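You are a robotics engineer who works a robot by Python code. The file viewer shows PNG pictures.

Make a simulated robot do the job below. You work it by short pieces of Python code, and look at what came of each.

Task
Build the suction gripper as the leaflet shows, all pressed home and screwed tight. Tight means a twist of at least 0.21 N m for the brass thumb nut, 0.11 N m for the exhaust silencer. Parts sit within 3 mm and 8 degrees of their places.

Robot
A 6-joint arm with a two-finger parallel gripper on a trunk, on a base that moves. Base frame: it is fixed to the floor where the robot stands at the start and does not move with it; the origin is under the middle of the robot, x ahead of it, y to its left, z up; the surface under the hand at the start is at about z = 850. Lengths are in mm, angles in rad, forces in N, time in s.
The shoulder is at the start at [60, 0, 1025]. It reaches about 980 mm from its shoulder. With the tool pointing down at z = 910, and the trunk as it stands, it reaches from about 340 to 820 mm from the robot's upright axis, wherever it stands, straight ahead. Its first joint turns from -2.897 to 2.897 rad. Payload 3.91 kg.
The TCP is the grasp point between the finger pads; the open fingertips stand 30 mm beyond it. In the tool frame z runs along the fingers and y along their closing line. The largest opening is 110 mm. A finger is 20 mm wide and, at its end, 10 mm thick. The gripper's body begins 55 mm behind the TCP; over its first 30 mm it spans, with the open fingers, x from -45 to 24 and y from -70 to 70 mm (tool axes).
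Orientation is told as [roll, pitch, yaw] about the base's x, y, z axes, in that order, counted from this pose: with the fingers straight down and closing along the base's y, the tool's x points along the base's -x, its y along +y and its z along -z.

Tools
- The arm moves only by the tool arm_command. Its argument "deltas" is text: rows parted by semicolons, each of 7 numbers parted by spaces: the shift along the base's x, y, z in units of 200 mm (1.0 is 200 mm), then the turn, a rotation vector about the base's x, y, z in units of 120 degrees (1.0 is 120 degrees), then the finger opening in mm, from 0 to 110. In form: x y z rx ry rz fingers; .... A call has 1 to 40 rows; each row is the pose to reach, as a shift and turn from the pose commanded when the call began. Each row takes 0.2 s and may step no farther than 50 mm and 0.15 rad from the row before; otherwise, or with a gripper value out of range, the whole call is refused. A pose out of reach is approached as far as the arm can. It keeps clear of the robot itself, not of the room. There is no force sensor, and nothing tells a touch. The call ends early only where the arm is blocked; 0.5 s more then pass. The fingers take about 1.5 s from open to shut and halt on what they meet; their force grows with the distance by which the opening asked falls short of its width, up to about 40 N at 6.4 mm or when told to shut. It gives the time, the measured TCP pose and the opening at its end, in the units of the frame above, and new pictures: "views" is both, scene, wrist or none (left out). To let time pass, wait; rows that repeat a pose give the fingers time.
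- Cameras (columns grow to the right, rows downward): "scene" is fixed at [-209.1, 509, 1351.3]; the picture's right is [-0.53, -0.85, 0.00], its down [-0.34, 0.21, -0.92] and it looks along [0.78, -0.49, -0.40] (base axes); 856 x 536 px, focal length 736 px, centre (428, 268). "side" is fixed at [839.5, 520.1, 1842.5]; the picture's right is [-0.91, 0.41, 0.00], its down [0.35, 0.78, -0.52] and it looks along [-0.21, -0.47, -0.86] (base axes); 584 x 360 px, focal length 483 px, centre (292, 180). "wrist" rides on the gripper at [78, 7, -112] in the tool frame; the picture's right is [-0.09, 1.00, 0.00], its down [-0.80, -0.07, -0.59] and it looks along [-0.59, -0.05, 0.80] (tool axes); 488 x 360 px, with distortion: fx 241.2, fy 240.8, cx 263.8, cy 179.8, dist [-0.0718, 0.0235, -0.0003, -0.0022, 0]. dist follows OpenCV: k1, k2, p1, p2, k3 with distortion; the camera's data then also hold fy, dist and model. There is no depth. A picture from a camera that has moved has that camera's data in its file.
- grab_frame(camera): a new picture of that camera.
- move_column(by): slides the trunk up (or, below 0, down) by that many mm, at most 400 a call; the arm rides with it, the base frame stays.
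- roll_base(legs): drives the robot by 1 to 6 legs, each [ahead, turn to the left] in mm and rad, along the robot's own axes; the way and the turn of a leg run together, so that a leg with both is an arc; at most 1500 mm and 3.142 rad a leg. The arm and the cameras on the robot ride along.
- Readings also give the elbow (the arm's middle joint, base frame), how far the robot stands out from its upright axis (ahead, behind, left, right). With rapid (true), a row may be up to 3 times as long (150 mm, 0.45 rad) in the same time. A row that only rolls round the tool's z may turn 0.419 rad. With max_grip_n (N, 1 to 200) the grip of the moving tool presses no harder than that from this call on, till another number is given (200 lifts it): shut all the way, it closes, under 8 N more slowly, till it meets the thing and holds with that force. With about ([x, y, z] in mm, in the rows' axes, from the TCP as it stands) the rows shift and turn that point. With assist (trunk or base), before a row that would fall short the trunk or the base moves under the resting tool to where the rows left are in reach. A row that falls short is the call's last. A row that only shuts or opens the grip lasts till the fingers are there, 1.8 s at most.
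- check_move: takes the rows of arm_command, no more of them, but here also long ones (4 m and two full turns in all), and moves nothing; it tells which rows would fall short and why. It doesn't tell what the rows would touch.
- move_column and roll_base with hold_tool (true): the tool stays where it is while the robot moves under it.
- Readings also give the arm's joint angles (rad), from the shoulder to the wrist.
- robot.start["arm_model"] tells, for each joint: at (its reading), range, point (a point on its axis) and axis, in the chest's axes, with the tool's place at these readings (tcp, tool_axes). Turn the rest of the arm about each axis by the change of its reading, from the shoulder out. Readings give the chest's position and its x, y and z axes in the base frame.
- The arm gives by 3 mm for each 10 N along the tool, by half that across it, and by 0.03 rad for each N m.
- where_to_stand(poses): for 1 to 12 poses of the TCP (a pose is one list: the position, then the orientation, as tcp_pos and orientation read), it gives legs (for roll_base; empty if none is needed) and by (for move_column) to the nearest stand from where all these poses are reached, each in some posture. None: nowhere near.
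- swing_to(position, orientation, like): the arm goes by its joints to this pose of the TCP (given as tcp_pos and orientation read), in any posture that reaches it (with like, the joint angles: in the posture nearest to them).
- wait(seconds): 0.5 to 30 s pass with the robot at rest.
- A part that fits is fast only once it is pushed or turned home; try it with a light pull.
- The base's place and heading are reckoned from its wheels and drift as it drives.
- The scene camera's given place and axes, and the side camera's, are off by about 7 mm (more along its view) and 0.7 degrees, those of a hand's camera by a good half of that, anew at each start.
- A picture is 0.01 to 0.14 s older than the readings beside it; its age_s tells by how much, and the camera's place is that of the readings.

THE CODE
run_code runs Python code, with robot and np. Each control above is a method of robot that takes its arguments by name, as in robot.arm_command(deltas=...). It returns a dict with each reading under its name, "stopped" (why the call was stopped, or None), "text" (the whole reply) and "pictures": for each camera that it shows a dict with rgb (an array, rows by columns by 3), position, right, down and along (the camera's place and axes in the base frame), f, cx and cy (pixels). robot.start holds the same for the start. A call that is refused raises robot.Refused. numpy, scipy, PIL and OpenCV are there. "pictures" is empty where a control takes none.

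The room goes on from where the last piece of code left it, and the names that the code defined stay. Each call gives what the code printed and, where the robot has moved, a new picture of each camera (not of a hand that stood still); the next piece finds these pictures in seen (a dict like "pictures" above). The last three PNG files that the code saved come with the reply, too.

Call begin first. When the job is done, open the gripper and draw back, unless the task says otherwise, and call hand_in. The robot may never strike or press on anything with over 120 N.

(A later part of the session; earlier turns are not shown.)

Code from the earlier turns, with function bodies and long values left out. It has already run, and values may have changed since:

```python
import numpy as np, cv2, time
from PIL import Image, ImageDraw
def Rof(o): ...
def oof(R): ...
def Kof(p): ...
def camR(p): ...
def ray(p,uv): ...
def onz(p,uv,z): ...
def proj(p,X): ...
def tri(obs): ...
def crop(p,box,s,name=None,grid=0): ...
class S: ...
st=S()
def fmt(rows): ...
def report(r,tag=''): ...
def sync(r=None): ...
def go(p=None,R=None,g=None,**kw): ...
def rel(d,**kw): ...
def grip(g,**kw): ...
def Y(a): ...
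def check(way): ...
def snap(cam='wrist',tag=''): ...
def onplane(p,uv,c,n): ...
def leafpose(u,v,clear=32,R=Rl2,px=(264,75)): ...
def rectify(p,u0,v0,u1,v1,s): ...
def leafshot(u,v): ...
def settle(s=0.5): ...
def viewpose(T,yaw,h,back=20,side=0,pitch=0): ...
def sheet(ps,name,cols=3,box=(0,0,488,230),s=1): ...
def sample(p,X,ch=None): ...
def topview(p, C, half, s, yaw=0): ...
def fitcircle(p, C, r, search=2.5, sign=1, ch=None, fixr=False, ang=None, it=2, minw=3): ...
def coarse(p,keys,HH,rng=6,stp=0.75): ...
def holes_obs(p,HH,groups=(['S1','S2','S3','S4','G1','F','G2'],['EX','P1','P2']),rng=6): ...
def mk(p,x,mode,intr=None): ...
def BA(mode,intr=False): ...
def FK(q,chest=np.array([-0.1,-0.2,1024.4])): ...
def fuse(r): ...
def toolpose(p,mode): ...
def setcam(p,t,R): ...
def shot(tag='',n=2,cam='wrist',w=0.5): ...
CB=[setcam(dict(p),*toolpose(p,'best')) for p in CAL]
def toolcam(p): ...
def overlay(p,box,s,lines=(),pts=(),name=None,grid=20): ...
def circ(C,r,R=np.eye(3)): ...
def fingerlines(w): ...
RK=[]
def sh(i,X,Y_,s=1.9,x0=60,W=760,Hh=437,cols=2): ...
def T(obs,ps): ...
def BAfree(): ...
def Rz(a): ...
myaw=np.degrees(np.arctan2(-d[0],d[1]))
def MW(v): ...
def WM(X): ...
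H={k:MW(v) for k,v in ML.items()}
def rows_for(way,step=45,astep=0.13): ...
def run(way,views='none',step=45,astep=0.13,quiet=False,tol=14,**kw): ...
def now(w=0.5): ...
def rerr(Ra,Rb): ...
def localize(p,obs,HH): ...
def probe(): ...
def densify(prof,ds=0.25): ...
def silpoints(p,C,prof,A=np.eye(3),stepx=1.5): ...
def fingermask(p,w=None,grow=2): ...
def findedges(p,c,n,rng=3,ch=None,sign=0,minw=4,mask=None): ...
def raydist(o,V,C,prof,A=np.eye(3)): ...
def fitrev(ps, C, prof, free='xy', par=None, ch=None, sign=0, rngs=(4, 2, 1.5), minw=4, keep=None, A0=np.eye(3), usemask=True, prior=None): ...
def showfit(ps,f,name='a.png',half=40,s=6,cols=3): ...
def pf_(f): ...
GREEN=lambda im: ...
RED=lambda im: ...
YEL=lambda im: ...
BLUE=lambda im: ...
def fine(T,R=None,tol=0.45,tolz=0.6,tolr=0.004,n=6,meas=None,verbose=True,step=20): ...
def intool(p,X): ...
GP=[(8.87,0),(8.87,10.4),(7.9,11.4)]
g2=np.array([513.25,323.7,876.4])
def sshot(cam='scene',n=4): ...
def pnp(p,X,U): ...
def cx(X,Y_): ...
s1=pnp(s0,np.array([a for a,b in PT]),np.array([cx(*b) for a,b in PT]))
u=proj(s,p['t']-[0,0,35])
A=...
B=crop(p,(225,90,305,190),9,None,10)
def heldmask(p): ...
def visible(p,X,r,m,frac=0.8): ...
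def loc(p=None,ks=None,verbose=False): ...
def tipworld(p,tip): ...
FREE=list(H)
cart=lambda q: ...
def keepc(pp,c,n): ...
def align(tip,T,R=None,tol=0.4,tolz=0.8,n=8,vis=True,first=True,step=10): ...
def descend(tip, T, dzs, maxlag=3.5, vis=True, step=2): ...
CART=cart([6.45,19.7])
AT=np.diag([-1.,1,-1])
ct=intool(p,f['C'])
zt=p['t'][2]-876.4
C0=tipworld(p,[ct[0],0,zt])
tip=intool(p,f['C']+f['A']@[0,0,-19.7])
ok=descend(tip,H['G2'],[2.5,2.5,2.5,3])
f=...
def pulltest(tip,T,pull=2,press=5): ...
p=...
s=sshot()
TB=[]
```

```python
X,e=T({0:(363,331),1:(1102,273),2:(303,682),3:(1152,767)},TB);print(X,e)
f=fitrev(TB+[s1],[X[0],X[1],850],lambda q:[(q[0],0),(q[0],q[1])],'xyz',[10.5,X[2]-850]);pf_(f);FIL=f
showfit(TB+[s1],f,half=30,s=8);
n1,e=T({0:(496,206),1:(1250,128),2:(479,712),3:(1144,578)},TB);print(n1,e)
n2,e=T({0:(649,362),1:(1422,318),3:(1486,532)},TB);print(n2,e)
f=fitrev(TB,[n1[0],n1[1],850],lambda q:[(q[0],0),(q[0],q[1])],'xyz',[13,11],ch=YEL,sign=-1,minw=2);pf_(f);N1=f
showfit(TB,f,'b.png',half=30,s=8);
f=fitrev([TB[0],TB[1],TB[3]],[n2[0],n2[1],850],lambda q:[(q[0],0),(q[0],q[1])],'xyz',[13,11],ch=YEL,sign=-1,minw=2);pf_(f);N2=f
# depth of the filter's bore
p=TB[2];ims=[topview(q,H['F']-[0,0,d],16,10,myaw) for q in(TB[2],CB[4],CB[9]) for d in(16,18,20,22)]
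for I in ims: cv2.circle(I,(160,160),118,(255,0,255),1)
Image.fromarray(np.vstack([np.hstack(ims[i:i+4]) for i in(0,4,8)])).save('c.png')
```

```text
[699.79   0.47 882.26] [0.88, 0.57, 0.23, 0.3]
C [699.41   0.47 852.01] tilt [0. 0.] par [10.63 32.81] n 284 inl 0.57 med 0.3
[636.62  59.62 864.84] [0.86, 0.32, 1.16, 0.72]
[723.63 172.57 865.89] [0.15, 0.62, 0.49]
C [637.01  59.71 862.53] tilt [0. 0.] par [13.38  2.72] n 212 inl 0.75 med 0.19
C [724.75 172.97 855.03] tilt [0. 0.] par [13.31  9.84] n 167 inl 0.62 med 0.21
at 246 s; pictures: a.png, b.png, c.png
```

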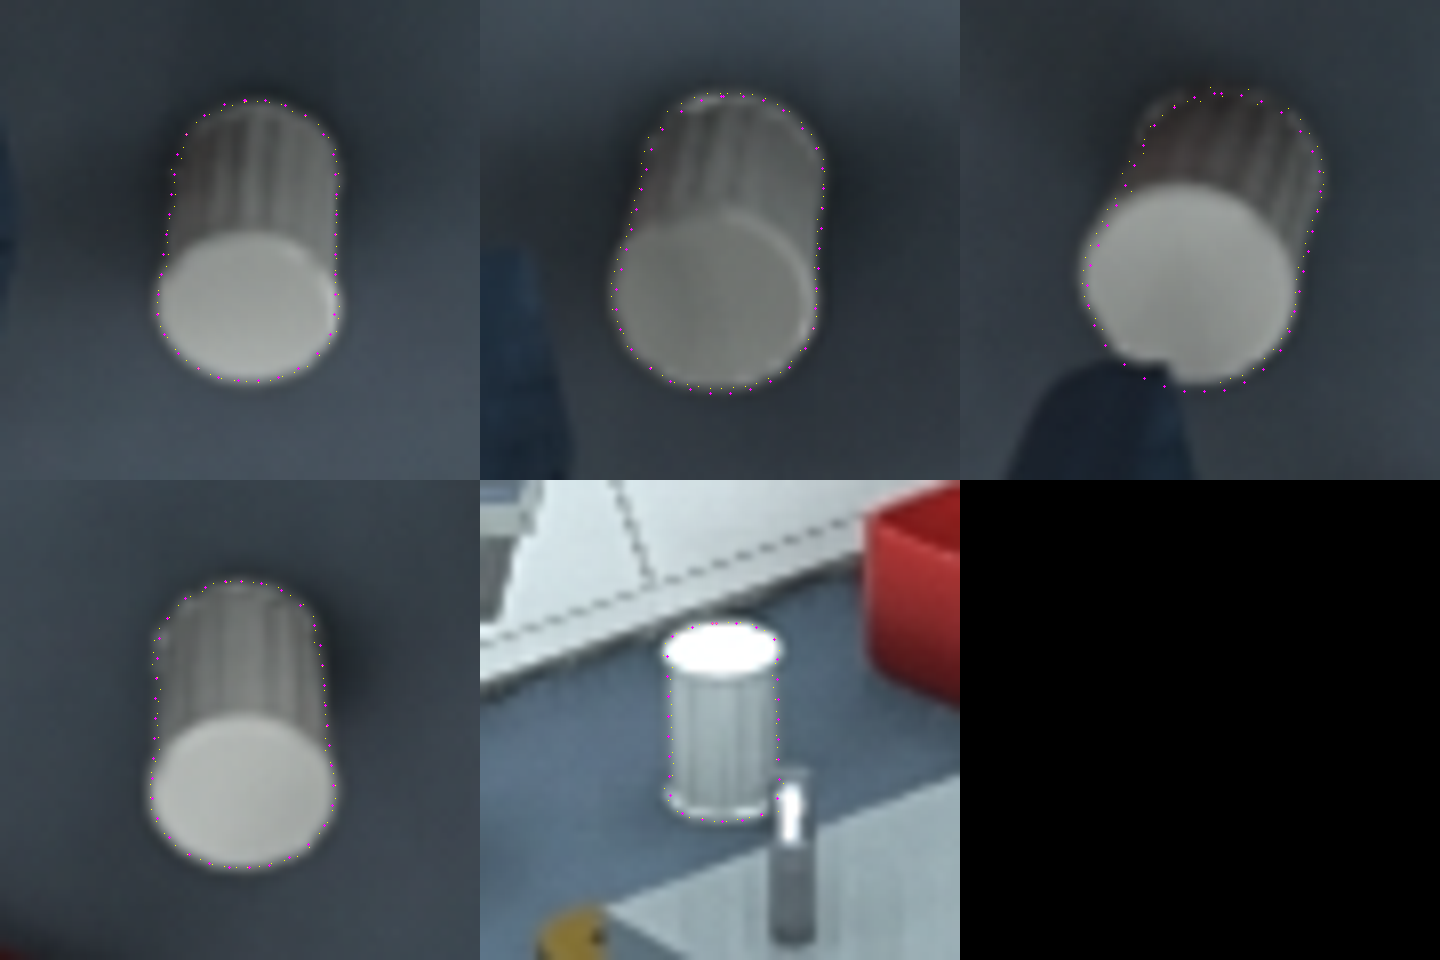

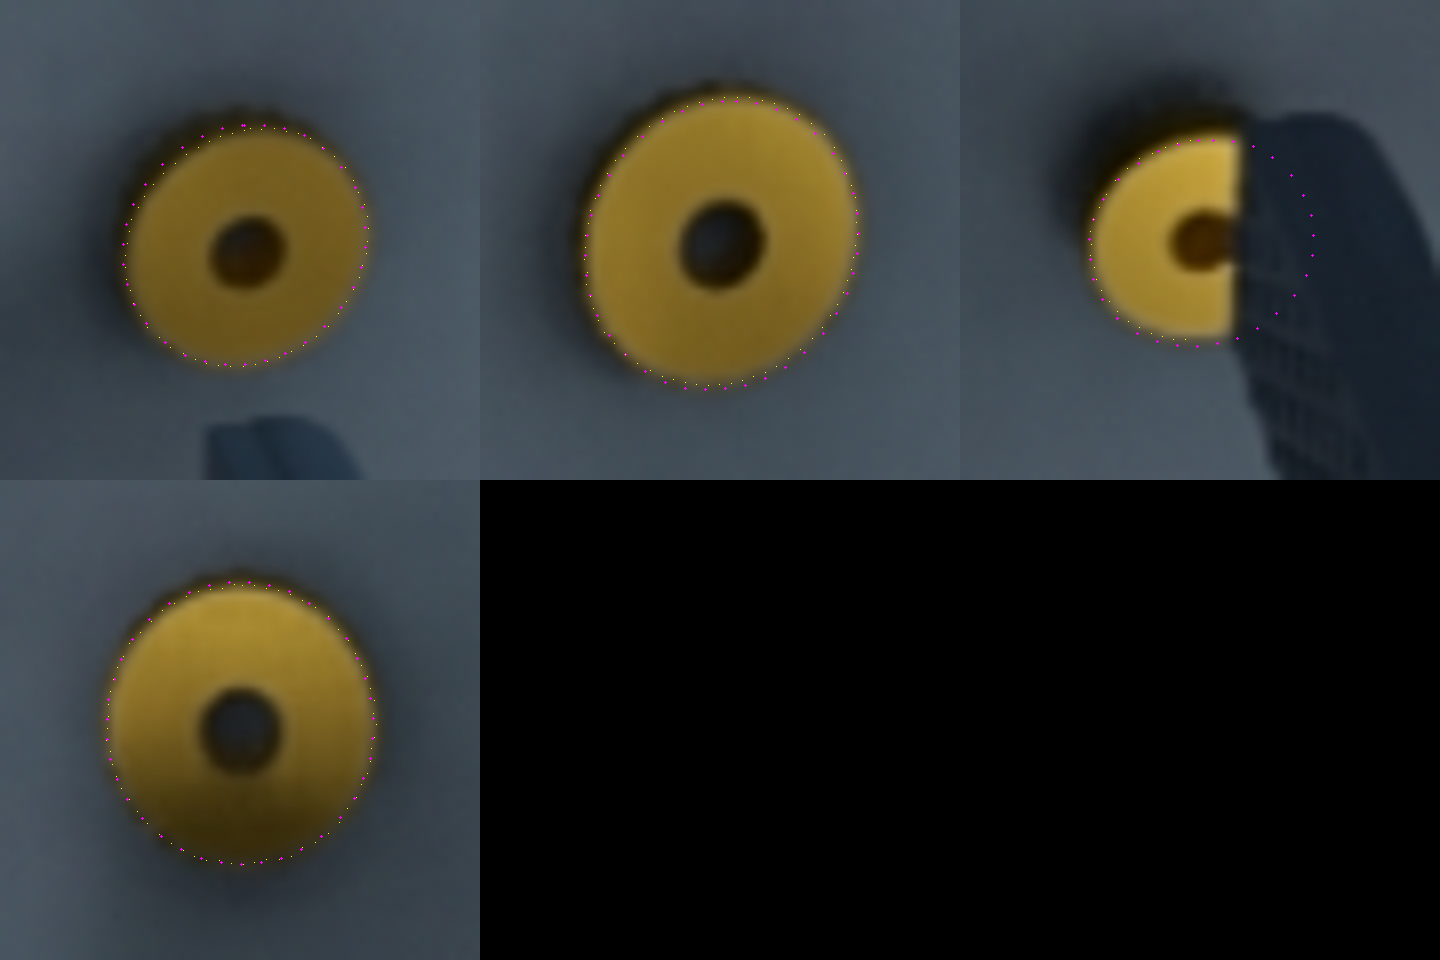

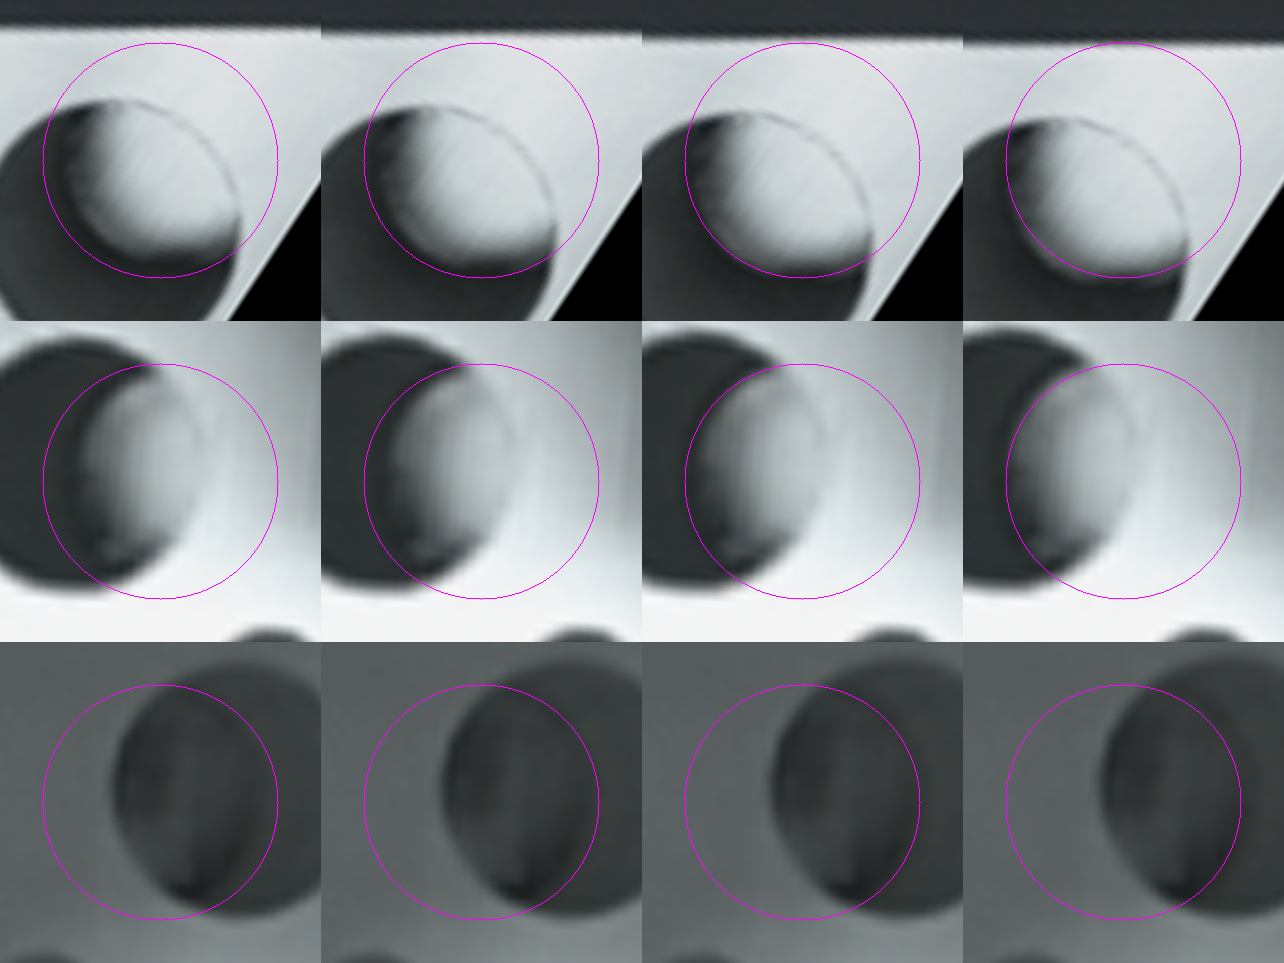

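```python
FP=[(10.9,0),(10.9,2),(10.3,2.1),(10.3,30),(10.9,30.1),(10.9,32.2)]
f=fitrev(TB+[s1],FIL['C'],FP,'xyz');pf_(f);c=f['C']
go([c[0],c[1],950],Y(myaw),34)
fine([c[0],c[1],925],tol=.7,tolz=1,tolr=.005,n=3)
p=shot();f=fitrev([p],c,FP);pf_(f);c=f['C']
fine([c[0],c[1],c[2]+32.2-9+30],tol=.7,tolz=.6,tolr=.005,n=4,step=6)
p=shot();f=fitrev([p],c,FP);pf_(f);ct=intool(p,f['C']);print(ct)
assert np.hypot(*ct[:2])<1.8
grip(0);p=shot();zt=p['t'][2]-c[2];print(p['g'],zt)
rel([0,0,20],step=5);go([st.p[0],st.p[1],1010],step=30);go(MW([-10,0,95]));go(MW([-10,0,76]),step=20)
st.held=([0,0,zt],AT,FP)
p=loc(verbose=True);s=sshot();C0=tipworld(p,[ct[0],0,zt])
def keepf(pp,c,n):
    return np.ones(len(c),bool) if pp['cam']=='wrist' else c[:,1]>proj(pp,C0)[1]-7
f=fitrev([p,s],C0,FP,'xyab',keep=keepf,rngs=(2.5,1.5,1.5),prior=np.array([.02,.02,.1,.1]));pf_(f)
tip=intool(p,f['C']);print(tip)
showfit([p,s],f,half=36,s=9);
```

```text
C [699.36   0.46 852.4 ] tilt [0. 0.] par [] n 288 inl 0.6 med 0.25
 t 248.1 tcp [699.5, -0.1, 950.8] o [-0.002, 0.002, 0.157] g 34.4 err [ 0.1 -0.6  0.8] rerr [-2.  2.  3.] 
fine 1 at [699.12   0.99 925.53] err [-0.23  0.53  0.53] rot [-1.9  2.7 -0.5]
C [699.12   0.3  852.4 ] tilt [0. 0.] par [] n 78 inl 0.99 med 0.1
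fine 4 at [698.1   -0.45 905.25] err [-1.02 -0.75 -0.35] rot [-1.3  4.9 -0.8]
C [698.61  -0.   852.4 ] tilt [0. 0.] par [] n 88 inl 0.77 med 0.17
[-0.84  0.39 52.84]
 t 257.6 tcp [697.9, -0.3, 906.1] o [0.0, 0.004, 0.153] g 20.4 err [-1.2 -0.6  0.5] rerr [-1.  4. -1.] 
20.4 53.35841194027637
 t 259.3 tcp [698.3, -0.3, 925.9] o [0.0, 0.004, 0.153] g 20.4 err [-0.8 -0.6  0.3] rerr [-1.  4. -1.] 
 t 260.4 tcp [698.0, 2.0, 1009.1] o [0.0, 0.004, 0.153] g 20.4 err [-1.1  1.7 -0.9] rerr [-1.  4. -1.] 
 t 261.6 tcp [531.6, -22.3, 1006.5] o [0.0, 0.004, 0.153] g 20.4 err [-2.6 -0.2 -0.3] rerr [-1.  4. -1.] 
 t 262.2 tcp [533.7, -23.2, 987.9] o [0.0, 0.002, 0.153] g 20.4 err [-0.5 -1.1  0.1] rerr [-0.  2. -1.] 
loc ['S4', 'S1', 'EX', 'P2', 'P1'] [-0.04  0.27 -1.01  0.13  0.06 -0.46] 0.06526861994294202
C [535.27 -21.73 933.24] tilt [ 24.7  -21.81] par [] n 65 inl 0.72 med 0.15
[-2.09  0.72 53.35]
at 263 s; pictures: scene, wrist, side, a.png
```

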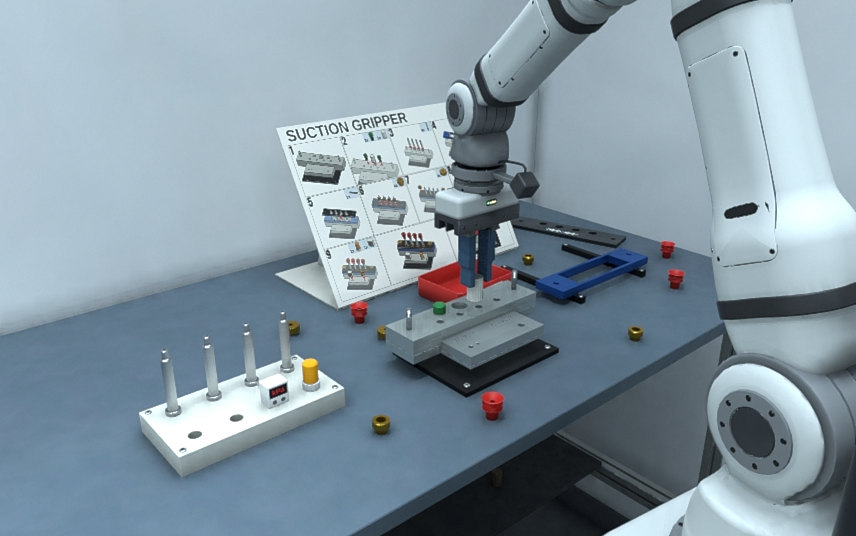

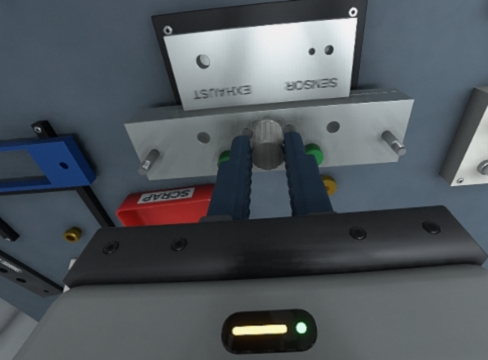

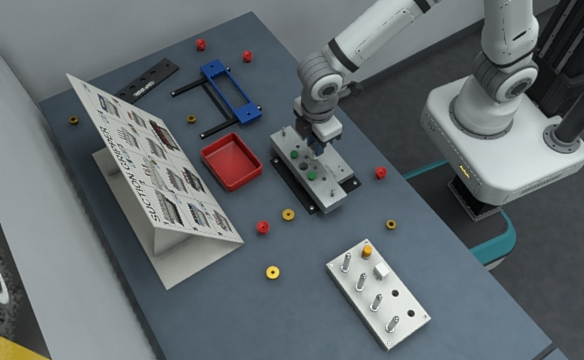

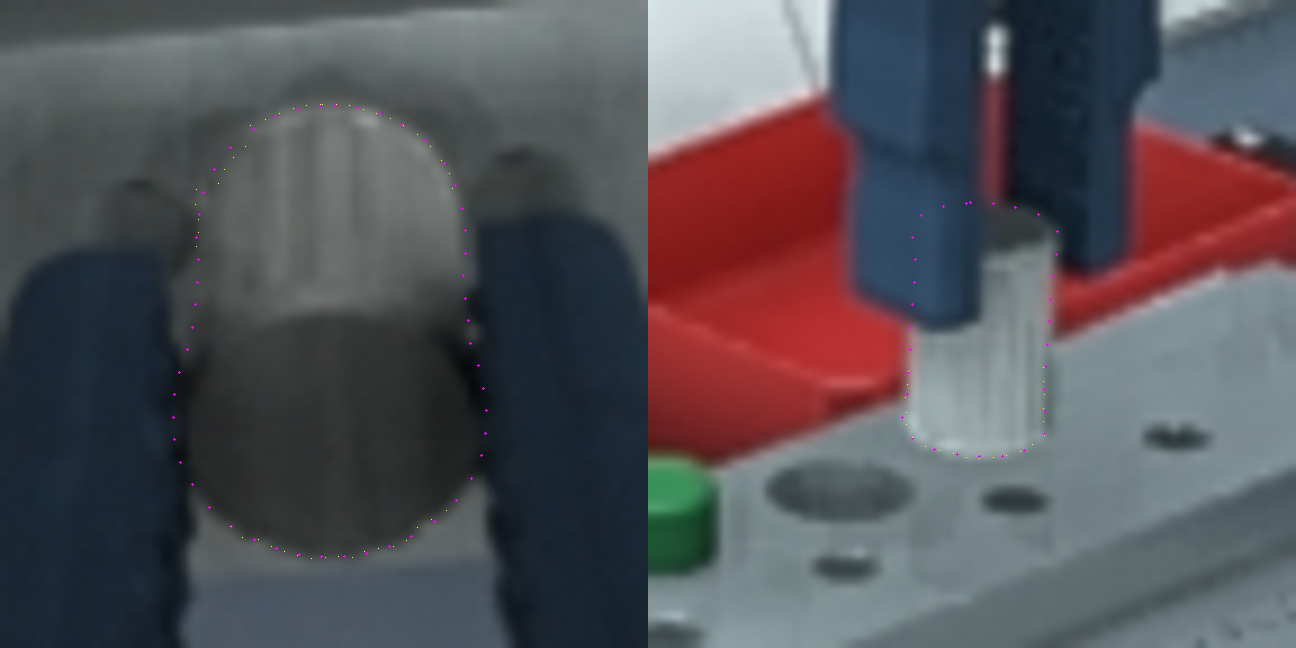

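```python
rel([0,0,25]);go([420,-90,1000]);go([420,-90,950],step=25)
p=shot(n=3);s=sshot();C0=tipworld(p,[ct[0],0,zt])
f=fitrev([p,s],C0,FP,'xyzab',keep=keepf,rngs=(2.5,1.5,1.5),prior=np.array([.02,.02,.1,.1,.1]));pf_(f)
print(intool(p,f['C']),intool(p,f['C']+f['A']@[0,0,32]))
showfit([p,s],f,half=36,s=9);
f=fitrev([p],C0,FP,'xyab',keep=keepf,rngs=(2.5,1.5,1.5),prior=np.array([.02,.02,.1,.1]));pf_(f)
print(intool(p,f['C']),intool(p,f['C']+f['A']@[0,0,32]))
```

```text
t 263.3 tcp [533.5, -21.0, 1012.5] o [0.0, 0.004, 0.153] g 20.4 err [-0.7  1.1 -0.3] rerr [-1.  4. -1.] 
 t 264.3 tcp [420.1, -91.1, 999.9] o [0.0, 0.006, 0.152] g 20.4 err [ 0.1 -1.1 -0.1] rerr [-1.  6. -2.] 
 t 265.1 tcp [419.0, -90.9, 950.4] o [0.0, 0.005, 0.154] g 20.4 err [-1.  -0.9  0.4] rerr [-1.  5.  0.] 
C [420.72 -89.93 896.05] tilt [ 1.77 37.96] par [] n 65 inl 0.82 med 0.13
[-1.83  0.29 54.3 ] [-2.88  0.04 22.32]
C [420.41 -90.   897.  ] tilt [ 2.79 26.79] par [] n 43 inl 0.88 med 0.13
[-1.5   0.27 53.36] [-2.2   0.04 21.36]
at 266 s; pictures: scene, wrist, side, a.png
```

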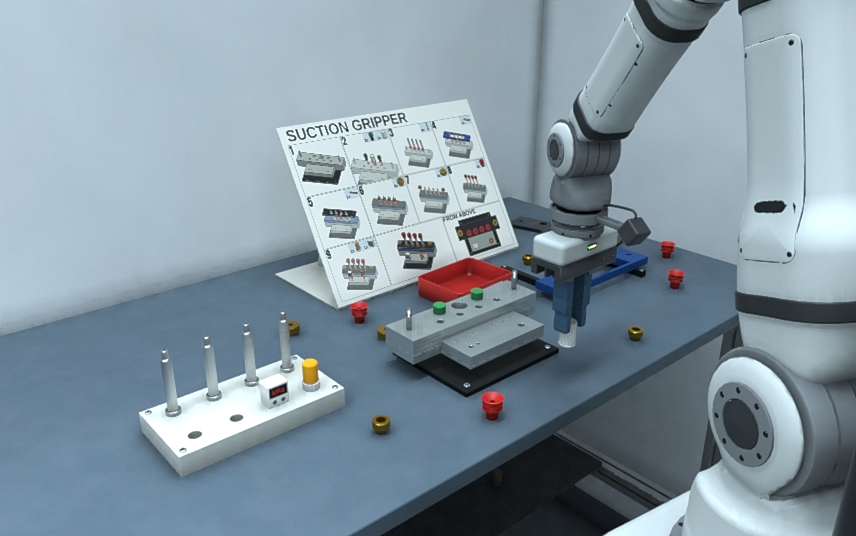

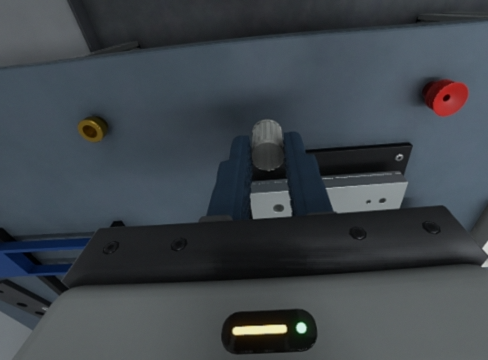

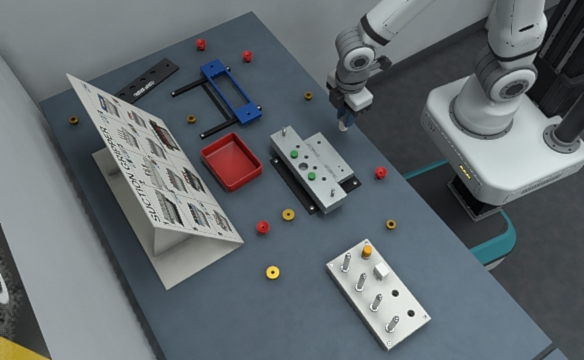

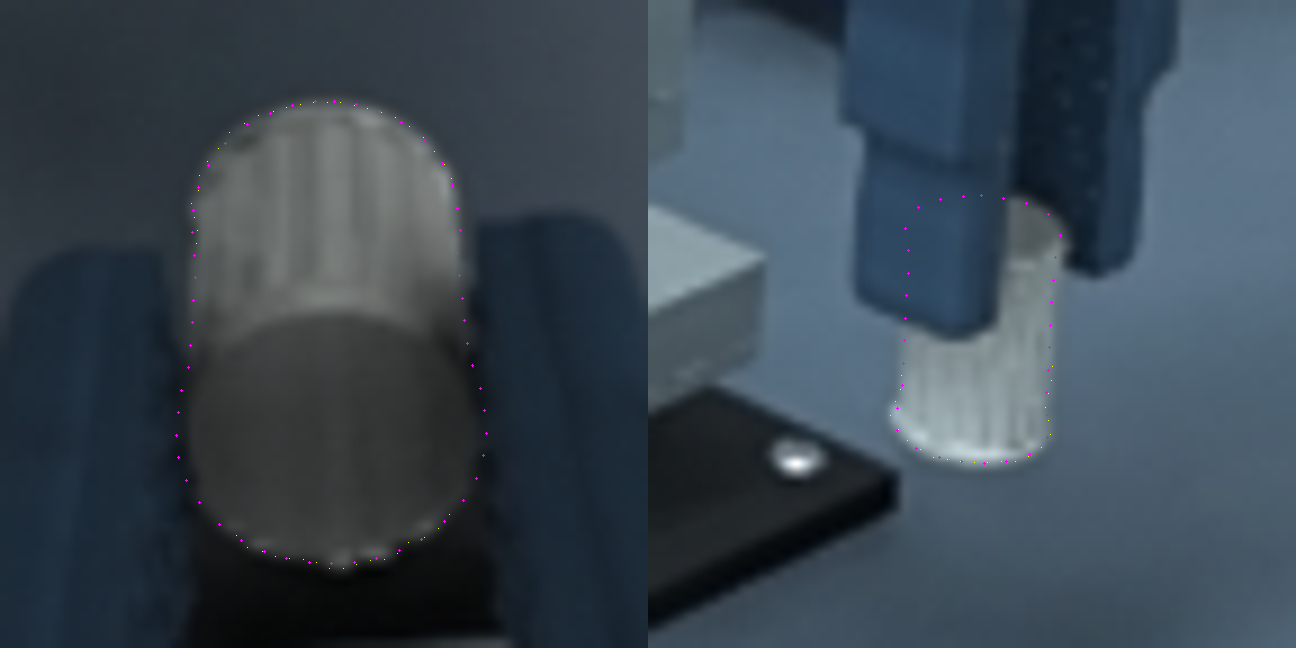

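```python
tip=[-1.6,0.25,53.6]
go([420,-90,1010]);go(MW([19,0,95]))
align(tip,H['F']+[0,0,3],Y(myaw))
ok=descend(tip,H['F'],[2.5,2.5,2.5,3])
if ok:
    descend(tip,H['F'],[4,4,3,2,2,2,2,2],maxlag=6)
crop(st.pic,(205,80,325,190),8,'a.png');
```

```text
t 266.4 tcp [418.4, -91.2, 1007.3] o [-0.001, 0.007, 0.153] g 20.4 err [-1.6 -1.2 -2.7] rerr [-2.  7. -1.] 
 t 267.7 tcp [565.2, -21.1, 1007.4] o [0.0, 0.005, 0.155] g 20.4 err [ 2.3 -3.4  0.6] rerr [-1.  5.  1.] 
align 5 tip err [-0.08  0.16 -0.04] rot [-5.9 -2.  -1.7]
  tip rel [1.2  0.01 1.15] lag 0.6 read z 966.8 g 20.4 rot [-6. -4. -2.]
  tip rel [ 0.66 -0.01  0.38] lag 2.4 read z 965.8 g 20.4 rot [-6. -1. -1.]
  tip rel [ 0.53 -0.12 -3.75] lag 0.8 read z 962.3 g 20.4 rot [-6.  3. -1.]
  tip rel [ 0.53 -0.14 -7.5 ] lag -0.0 read z 958.5 g 20.4 rot [-6. -1. -2.]
  tip rel [  0.09   0.55 -11.67] lag -0.2 read z 953.9 g 20.4 rot [-6. -2. -1.]
  tip rel [ -0.12  -0.34 -15.01] lag 0.5 read z 950.5 g 20.4 rot [-6. -3. -1.]
  tip rel [  0.07  -0.35 -18.38] lag 0.1 read z 947.7 g 20.4 rot [-6. -2. -1.]
  tip rel [  0.19  -0.37 -20.63] lag -0.1 read z 945.7 g 20.4 rot [-6. -3. -2.]
  tip rel [  0.26  -0.36 -20.8 ] lag 1.7 read z 945.1 g 20.4 rot [-5. -2. -1.]
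  tip rel [  0.32  -0.37 -20.85] lag 3.6 read z 945.2 g 20.4 rot [-6. -3. -2.]
  tip rel [  0.38  -0.37 -20.95] lag 5.6 read z 944.6 g 20.4 rot [-6. -4. -2.]
  tip rel [  0.48  -0.38 -21.05] lag 7.4 read z 944.0 g 20.4 rot [-5. -5. -1.]
at 287 s; pictures: scene, wrist, side, a.png
```

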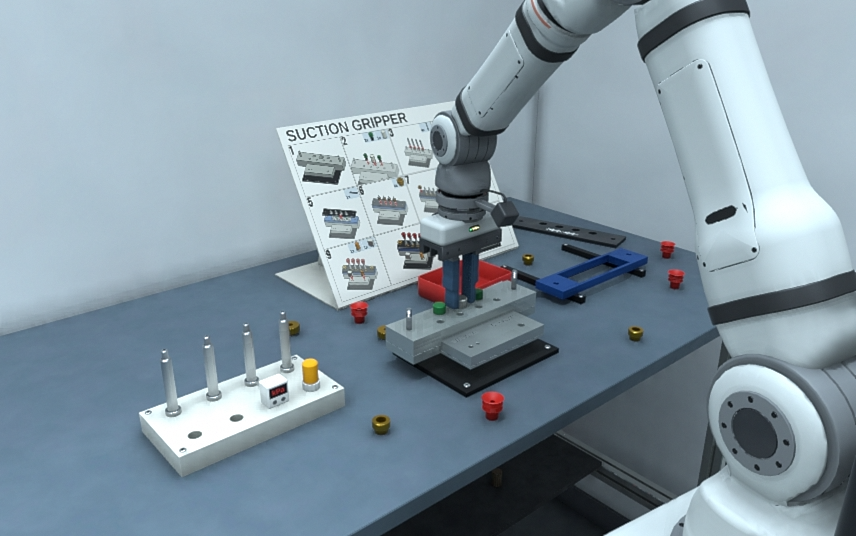

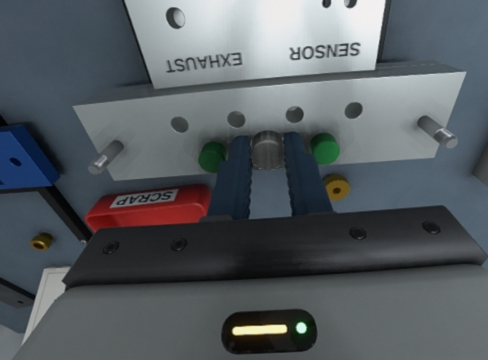

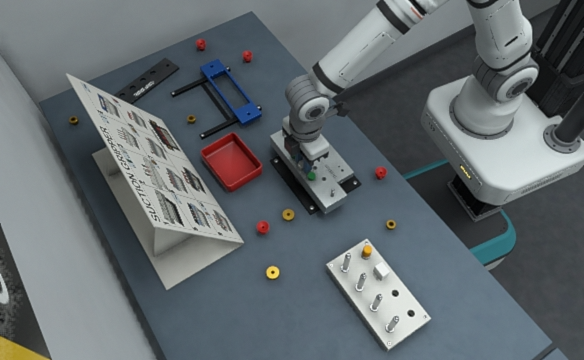

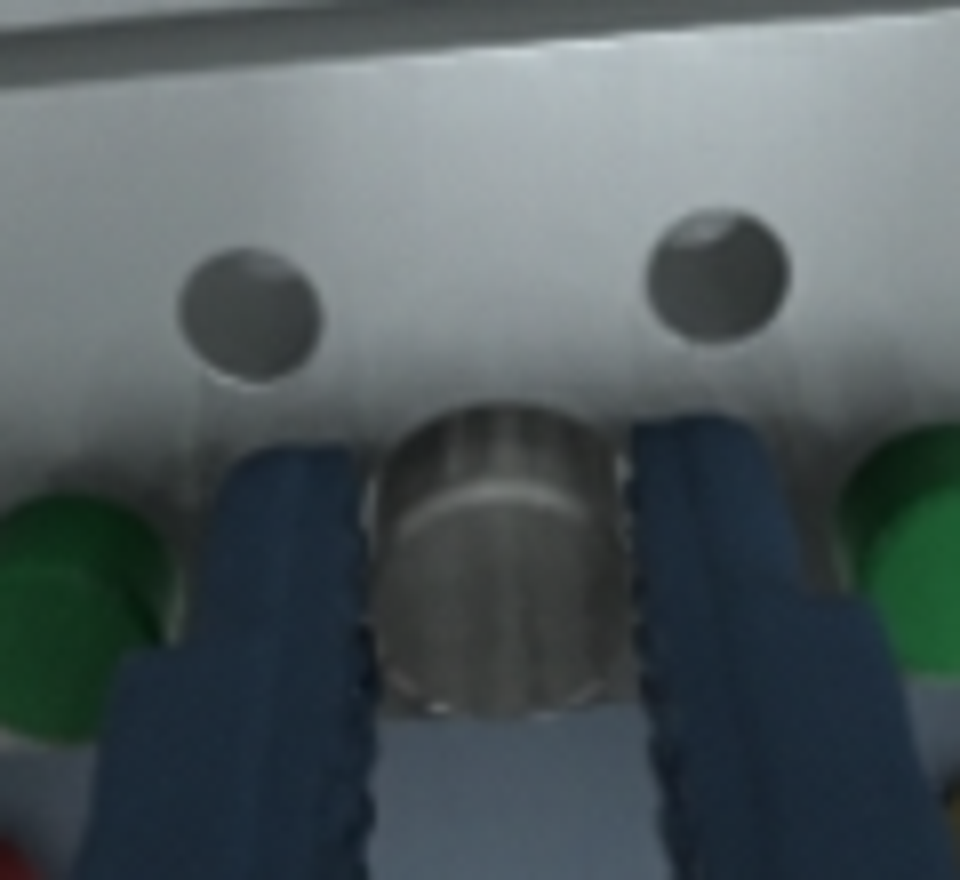

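```python
descend(tip,H['F'],[-6.5])
grip(26); st.held=None; FREE.remove('F')
rel([0,0,35],step=8);grip(50)
p=loc();s=sshot()
f=fitrev([p,s],H['F'],lambda q:[(10.9,q[0]-2),(10.9,q[0])],'xy',[11.3],rngs=(2,1.5),keep=lambda pp,c,n:(n[:,1]>-.2) if pp['cam']=='wrist' else (n[:,1]<.2));pf_(f);print(WM(f['C']))
crop(s,(400,270,520,340),10,'b.png')
rel([0,0,60]);go([520,300,1035])
for t,ya in [([545,330,1020],myaw),([545,260,1020],myaw)]:
    go(t,Y(ya),quiet=True);RK.append(shot())
ST=[np.array([561.0+7.67*i,381.5-49.4*i,876.3]) for i in range(4)]
ims=[np.array(overlay(p,(proj(p,ST[2]+[0,0,40])[0]-30,proj(p,ST[2]+[0,0,40])[1]-50,proj(p,ST[2]+[0,0,40])[0]+30,proj(p,ST[2]+[0,0,40])[1]+50),8,[],[ST[2],ST[2]+[0,0,81]],grid=0)) for p in (RK[0],RK[-1],s)]
Image.fromarray(np.hstack(ims)).save('a.png')
```

```text
tip rel [  0.55  -0.19 -20.89] lag 1.1 read z 944.8 g 20.4 rot [-8.  0. -1.]
 t 289.5 tcp [562.7, -17.4, 943.2] o [-0.005, -0.003, 0.154] g 26.6 err [-0.1  0.6 -0.2] rerr [-4. -4.  0.] 
 t 291.0 tcp [564.3, -16.7, 979.7] o [-0.005, -0.003, 0.154] g 26.6 err [1.5 1.3 1.3] rerr [-4. -4.  0.] 
 t 291.7 tcp [564.5, -16.7, 979.5] o [-0.005, -0.003, 0.154] g 50.4 err [1.7 1.3 1.1] rerr [-4. -4.  0.] 
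C [564.84 -17.46 911.8 ] tilt [0. 0.] par [11.98] n 46 inl 0.87 med 0.08
[21.   -0.07  0.  ]
 t 293.1 tcp [563.1, -18.3, 1038.0] o [-0.005, -0.003, 0.154] g 50.4 err [ 0.3 -0.3 -0.4] rerr [-4. -4.  0.] 
 t 295.1 tcp [519.3, 297.6, 1034.8] o [-0.008, -0.003, 0.154] g 50.4 err [-0.7 -2.4 -0.2] rerr [-7. -4.  0.]
at 299 s; pictures: scene, wrist, side, b.png, a.png
```

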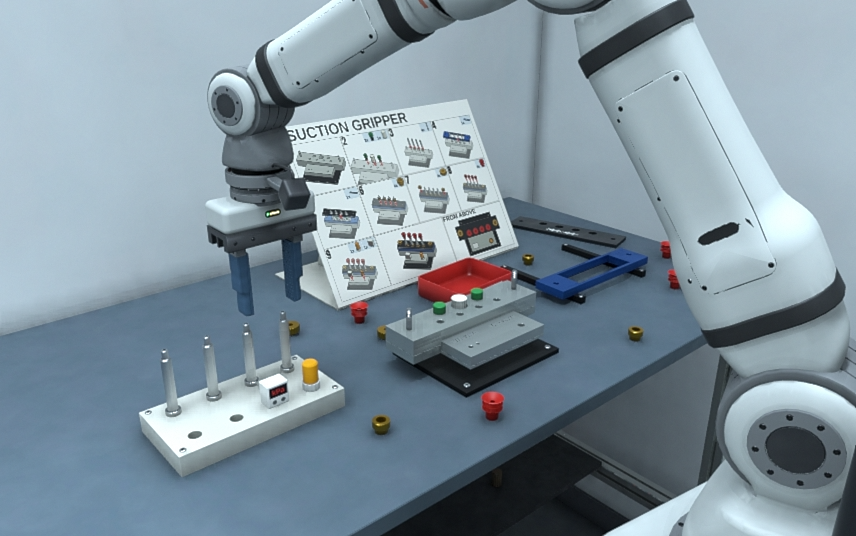

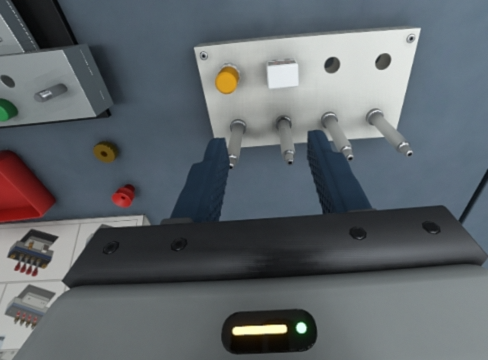

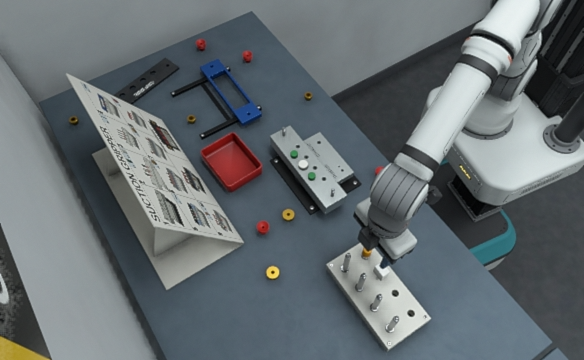

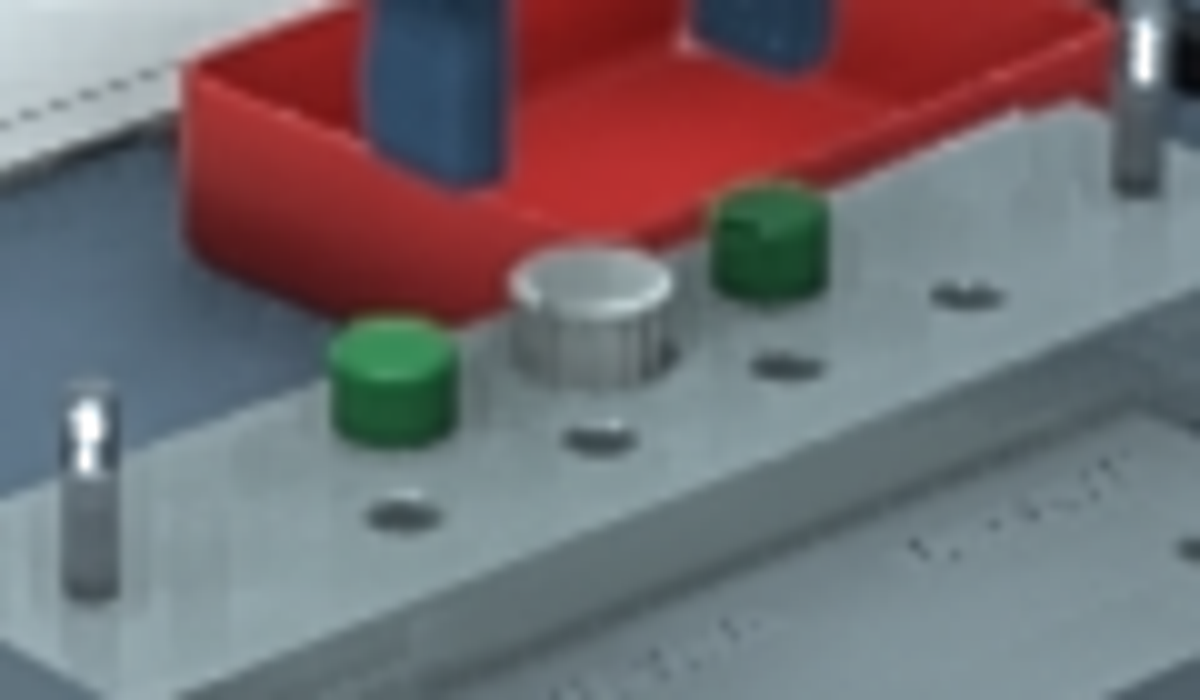

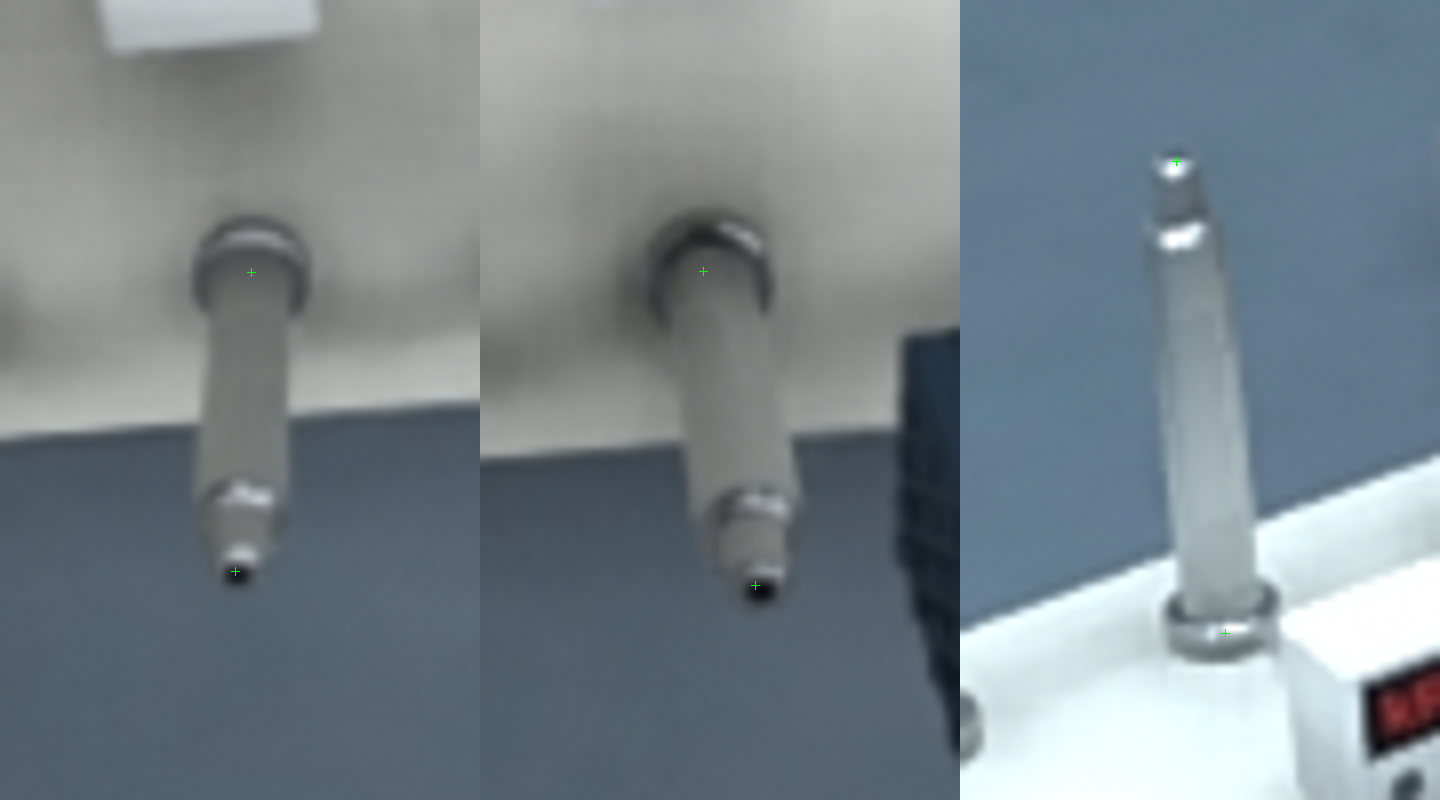

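```python
stem=lambda q:[(q[0],0),(q[0],4.5),(q[1],5),(q[1],q[2]),(q[3],q[2]+2.5),(q[3],q[4]-1.5),(q[3]-1.3,q[4])]
V_=[RK[0],RK[-1],RK[-2],RK[2],RK[3],s1]
f=fitrev(V_,ST[2],stem,'xy',[8.5,6,68.5,3.6,81],rngs=(3,2,1.5));pf_(f);SP=f['prof']
showfit(V_,f,half=45,s=5.3)
for i in range(4):
    f=fitrev(V_,ST[i],SP,'xyab',rngs=(3,2,1.5));pf_(f);ST[i]=f['C']+f['A']@[0,0,50]-[0,0,50]
```

```text
C [576.25 282.87 876.3 ] tilt [0. 0.] par [ 8.86  6.   62.03  3.69 77.51] n 388 inl 0.57 med 0.28
C [560.71 381.89 876.3 ] tilt [ 2.07 -4.14] par [] n 331 inl 0.54 med 0.31
C [568.59 332.36 876.3 ] tilt [-1.66 -5.97] par [] n 399 inl 0.52 med 0.34
C [576.33 282.81 876.3 ] tilt [-2.04 -2.15] par [] n 392 inl 0.56 med 0.3
C [583.91 233.24 876.3 ] tilt [-4.69 -0.09] par [] n 388 inl 0.49 med 0.36
at 299 s; pictures: a.png
```

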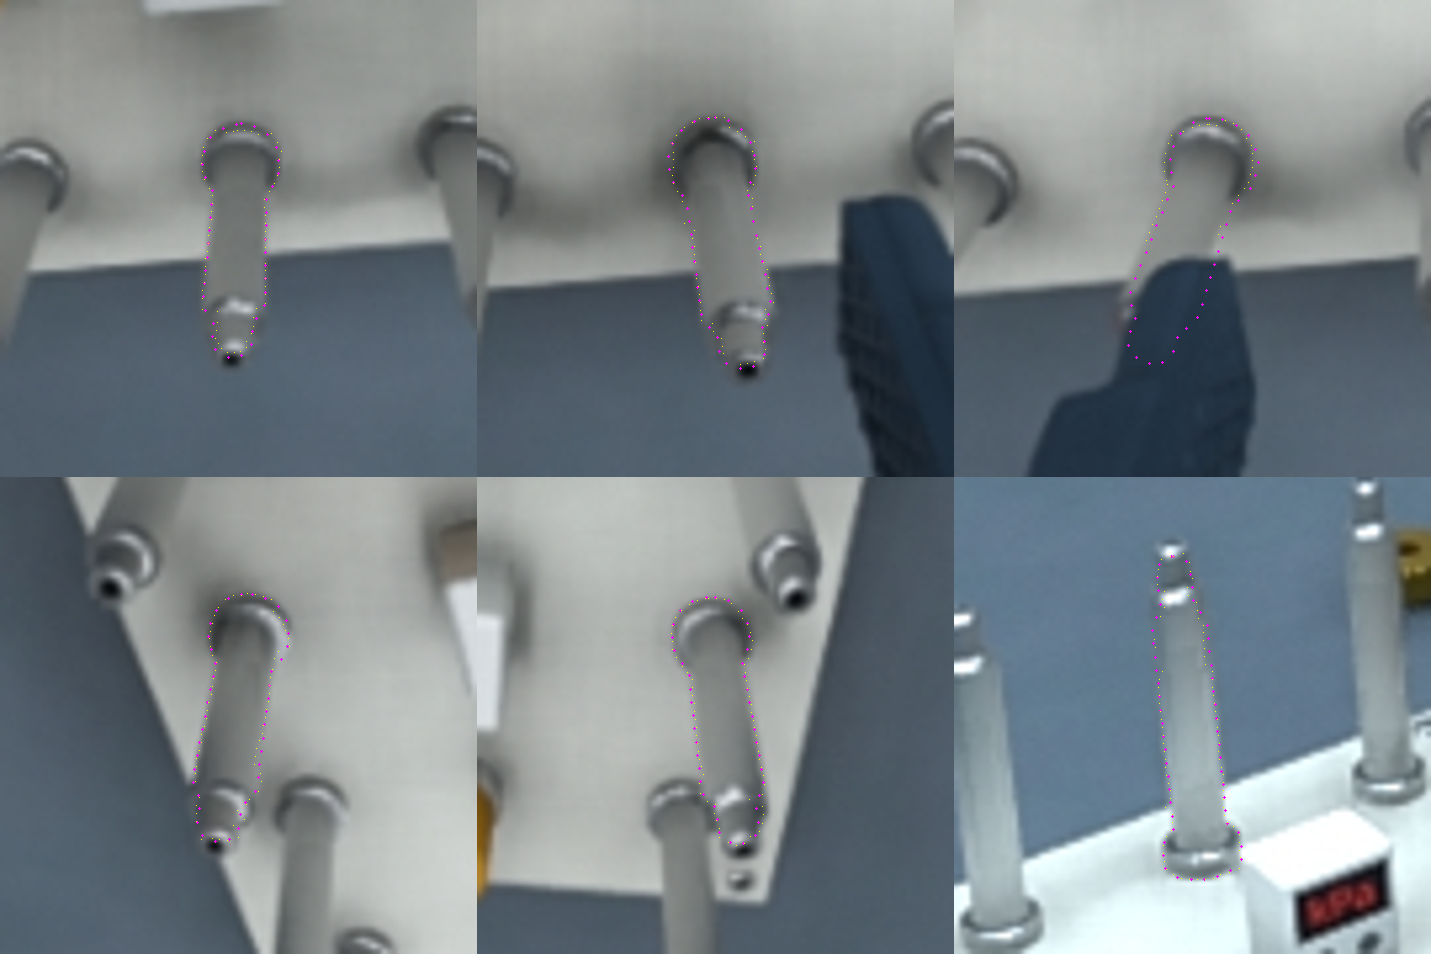

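```python
SP=stem([8.9,6.1,68,3.6,81])
def pickstem(i):
    c=ST[i]
    go([st.p[0],st.p[1],max(st.p[2],1030)],g=26,quiet=True);go([c[0],c[1],1020],Y(myaw),quiet=True)
    fine([c[0],c[1],995],tol=1,tolz=2,tolr=.004,n=3)
    fine([c[0],c[1],876.3+58],tol=.7,tolz=1,tolr=.005,n=4,step=15)
    p=shot();f=fitrev([p],c,SP[:3]+[(6.1,30)],keep=lambda pp,c,n:n[:,1]<.3,rngs=(3,2,1.5));pf_(f);ct=intool(p,f['C']);print(ct)
    assert np.hypot(*ct[:2])<2.2
    grip(0);p=shot();zt=p['t'][2]-876.3;print(p['g'],zt)
    rel([0,0,26],step=4);print('lag',now()[0]-st.p)
    go([st.p[0],st.p[1],1050],step=30,quiet=True)
    return ct,zt
ct,zt=pickstem(3)
go([470,130,1050]);go([440,110,990],step=25)
p=shot(n=3);s=sshot();C0=tipworld(p,[ct[0],0,zt])
u=proj(s,C0);A=crop(s,(u[0]-30,u[1]-40,u[0]+30,u[1]+30),12,None,10);B=crop(p,(235,95,295,165),12,None,10)
Image.fromarray(np.hstack([np.array(A),np.array(B)])).save('a.png')
```

```text
fine 2 at [584.19 233.01 996.64] err [ 0.28 -0.46  1.64] rot [ 0.6  3.  -1.1]
fine 4 at [583.25 232.42 934.71] err [-0.65 -1.05  0.41] rot [-0.7  4.5 -1.2]
C [585.73 233.36 876.3 ] tilt [0. 0.] par [] n 36 inl 0.61 med 0.12
[-2.9   0.57 58.44]
Traceback (most recent call last):
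  File "code43", line 14, in <module>
    ct,zt=pickstem(3)
          ~~~~~~~~^^^
  File "code43", line 9, in pickstem
    assert np.hypot(*ct[:2])<2.2
           ^^^^^^^^^^^^^^^^^^^^^
AssertionError
at 310 s; pictures: scene, wrist, side
```

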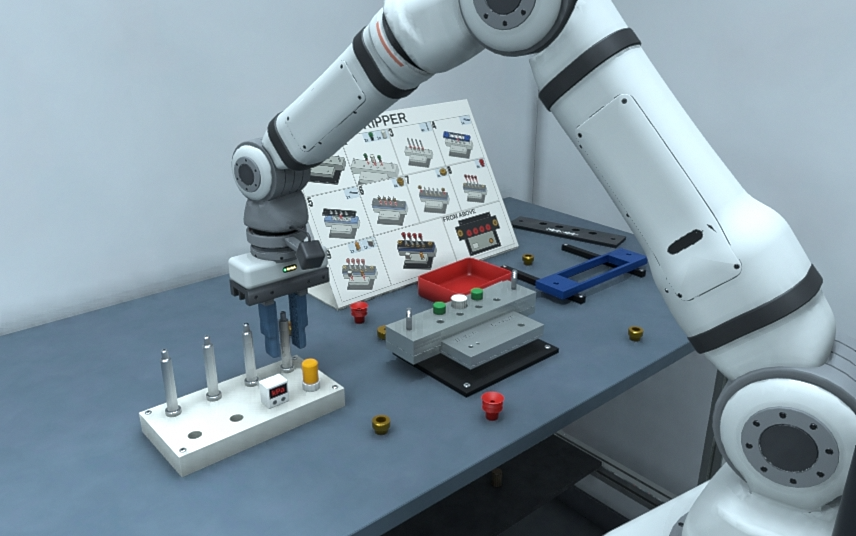

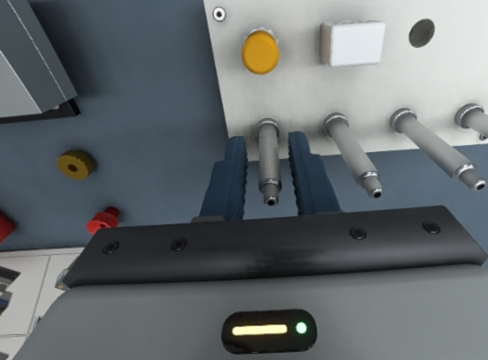

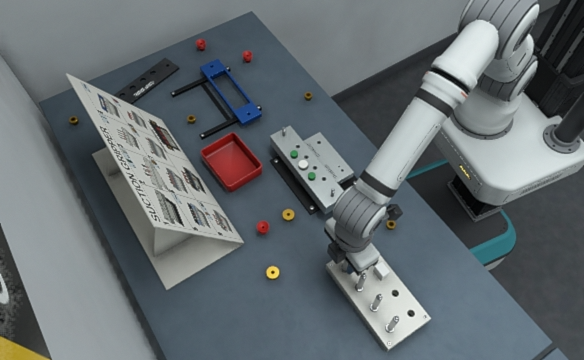

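```python
p=shot(n=3)
def stemtop(p,X):
    f=fitcircle(p,X,1.6,search=1.2,minw=2,it=3);return f
f=stemtop(p,onz(p,(271,201),957.3));print(f,intool(p,f['C']))
overlay(p,(235,110,305,215),9,[circ(ST[3],8.9),circ(ST[3]+[0,0,5],8.9),circ(ST[3]+[0,0,68],6.1),circ(ST[3]+[0,0,81],2.3)],name='a.png',grid=10);
```

```text
{'C': array([584.95, 233.48, 957.3 ]), 'r': np.float64(1.6541605244261064), 'inl': 0.875, 'uv': array([270.61, 202.4 ]), 'med': 0.04838996426759479} [ -1.77   0.82 -22.56]
at 311 s; pictures: scene, wrist, side, a.png
```

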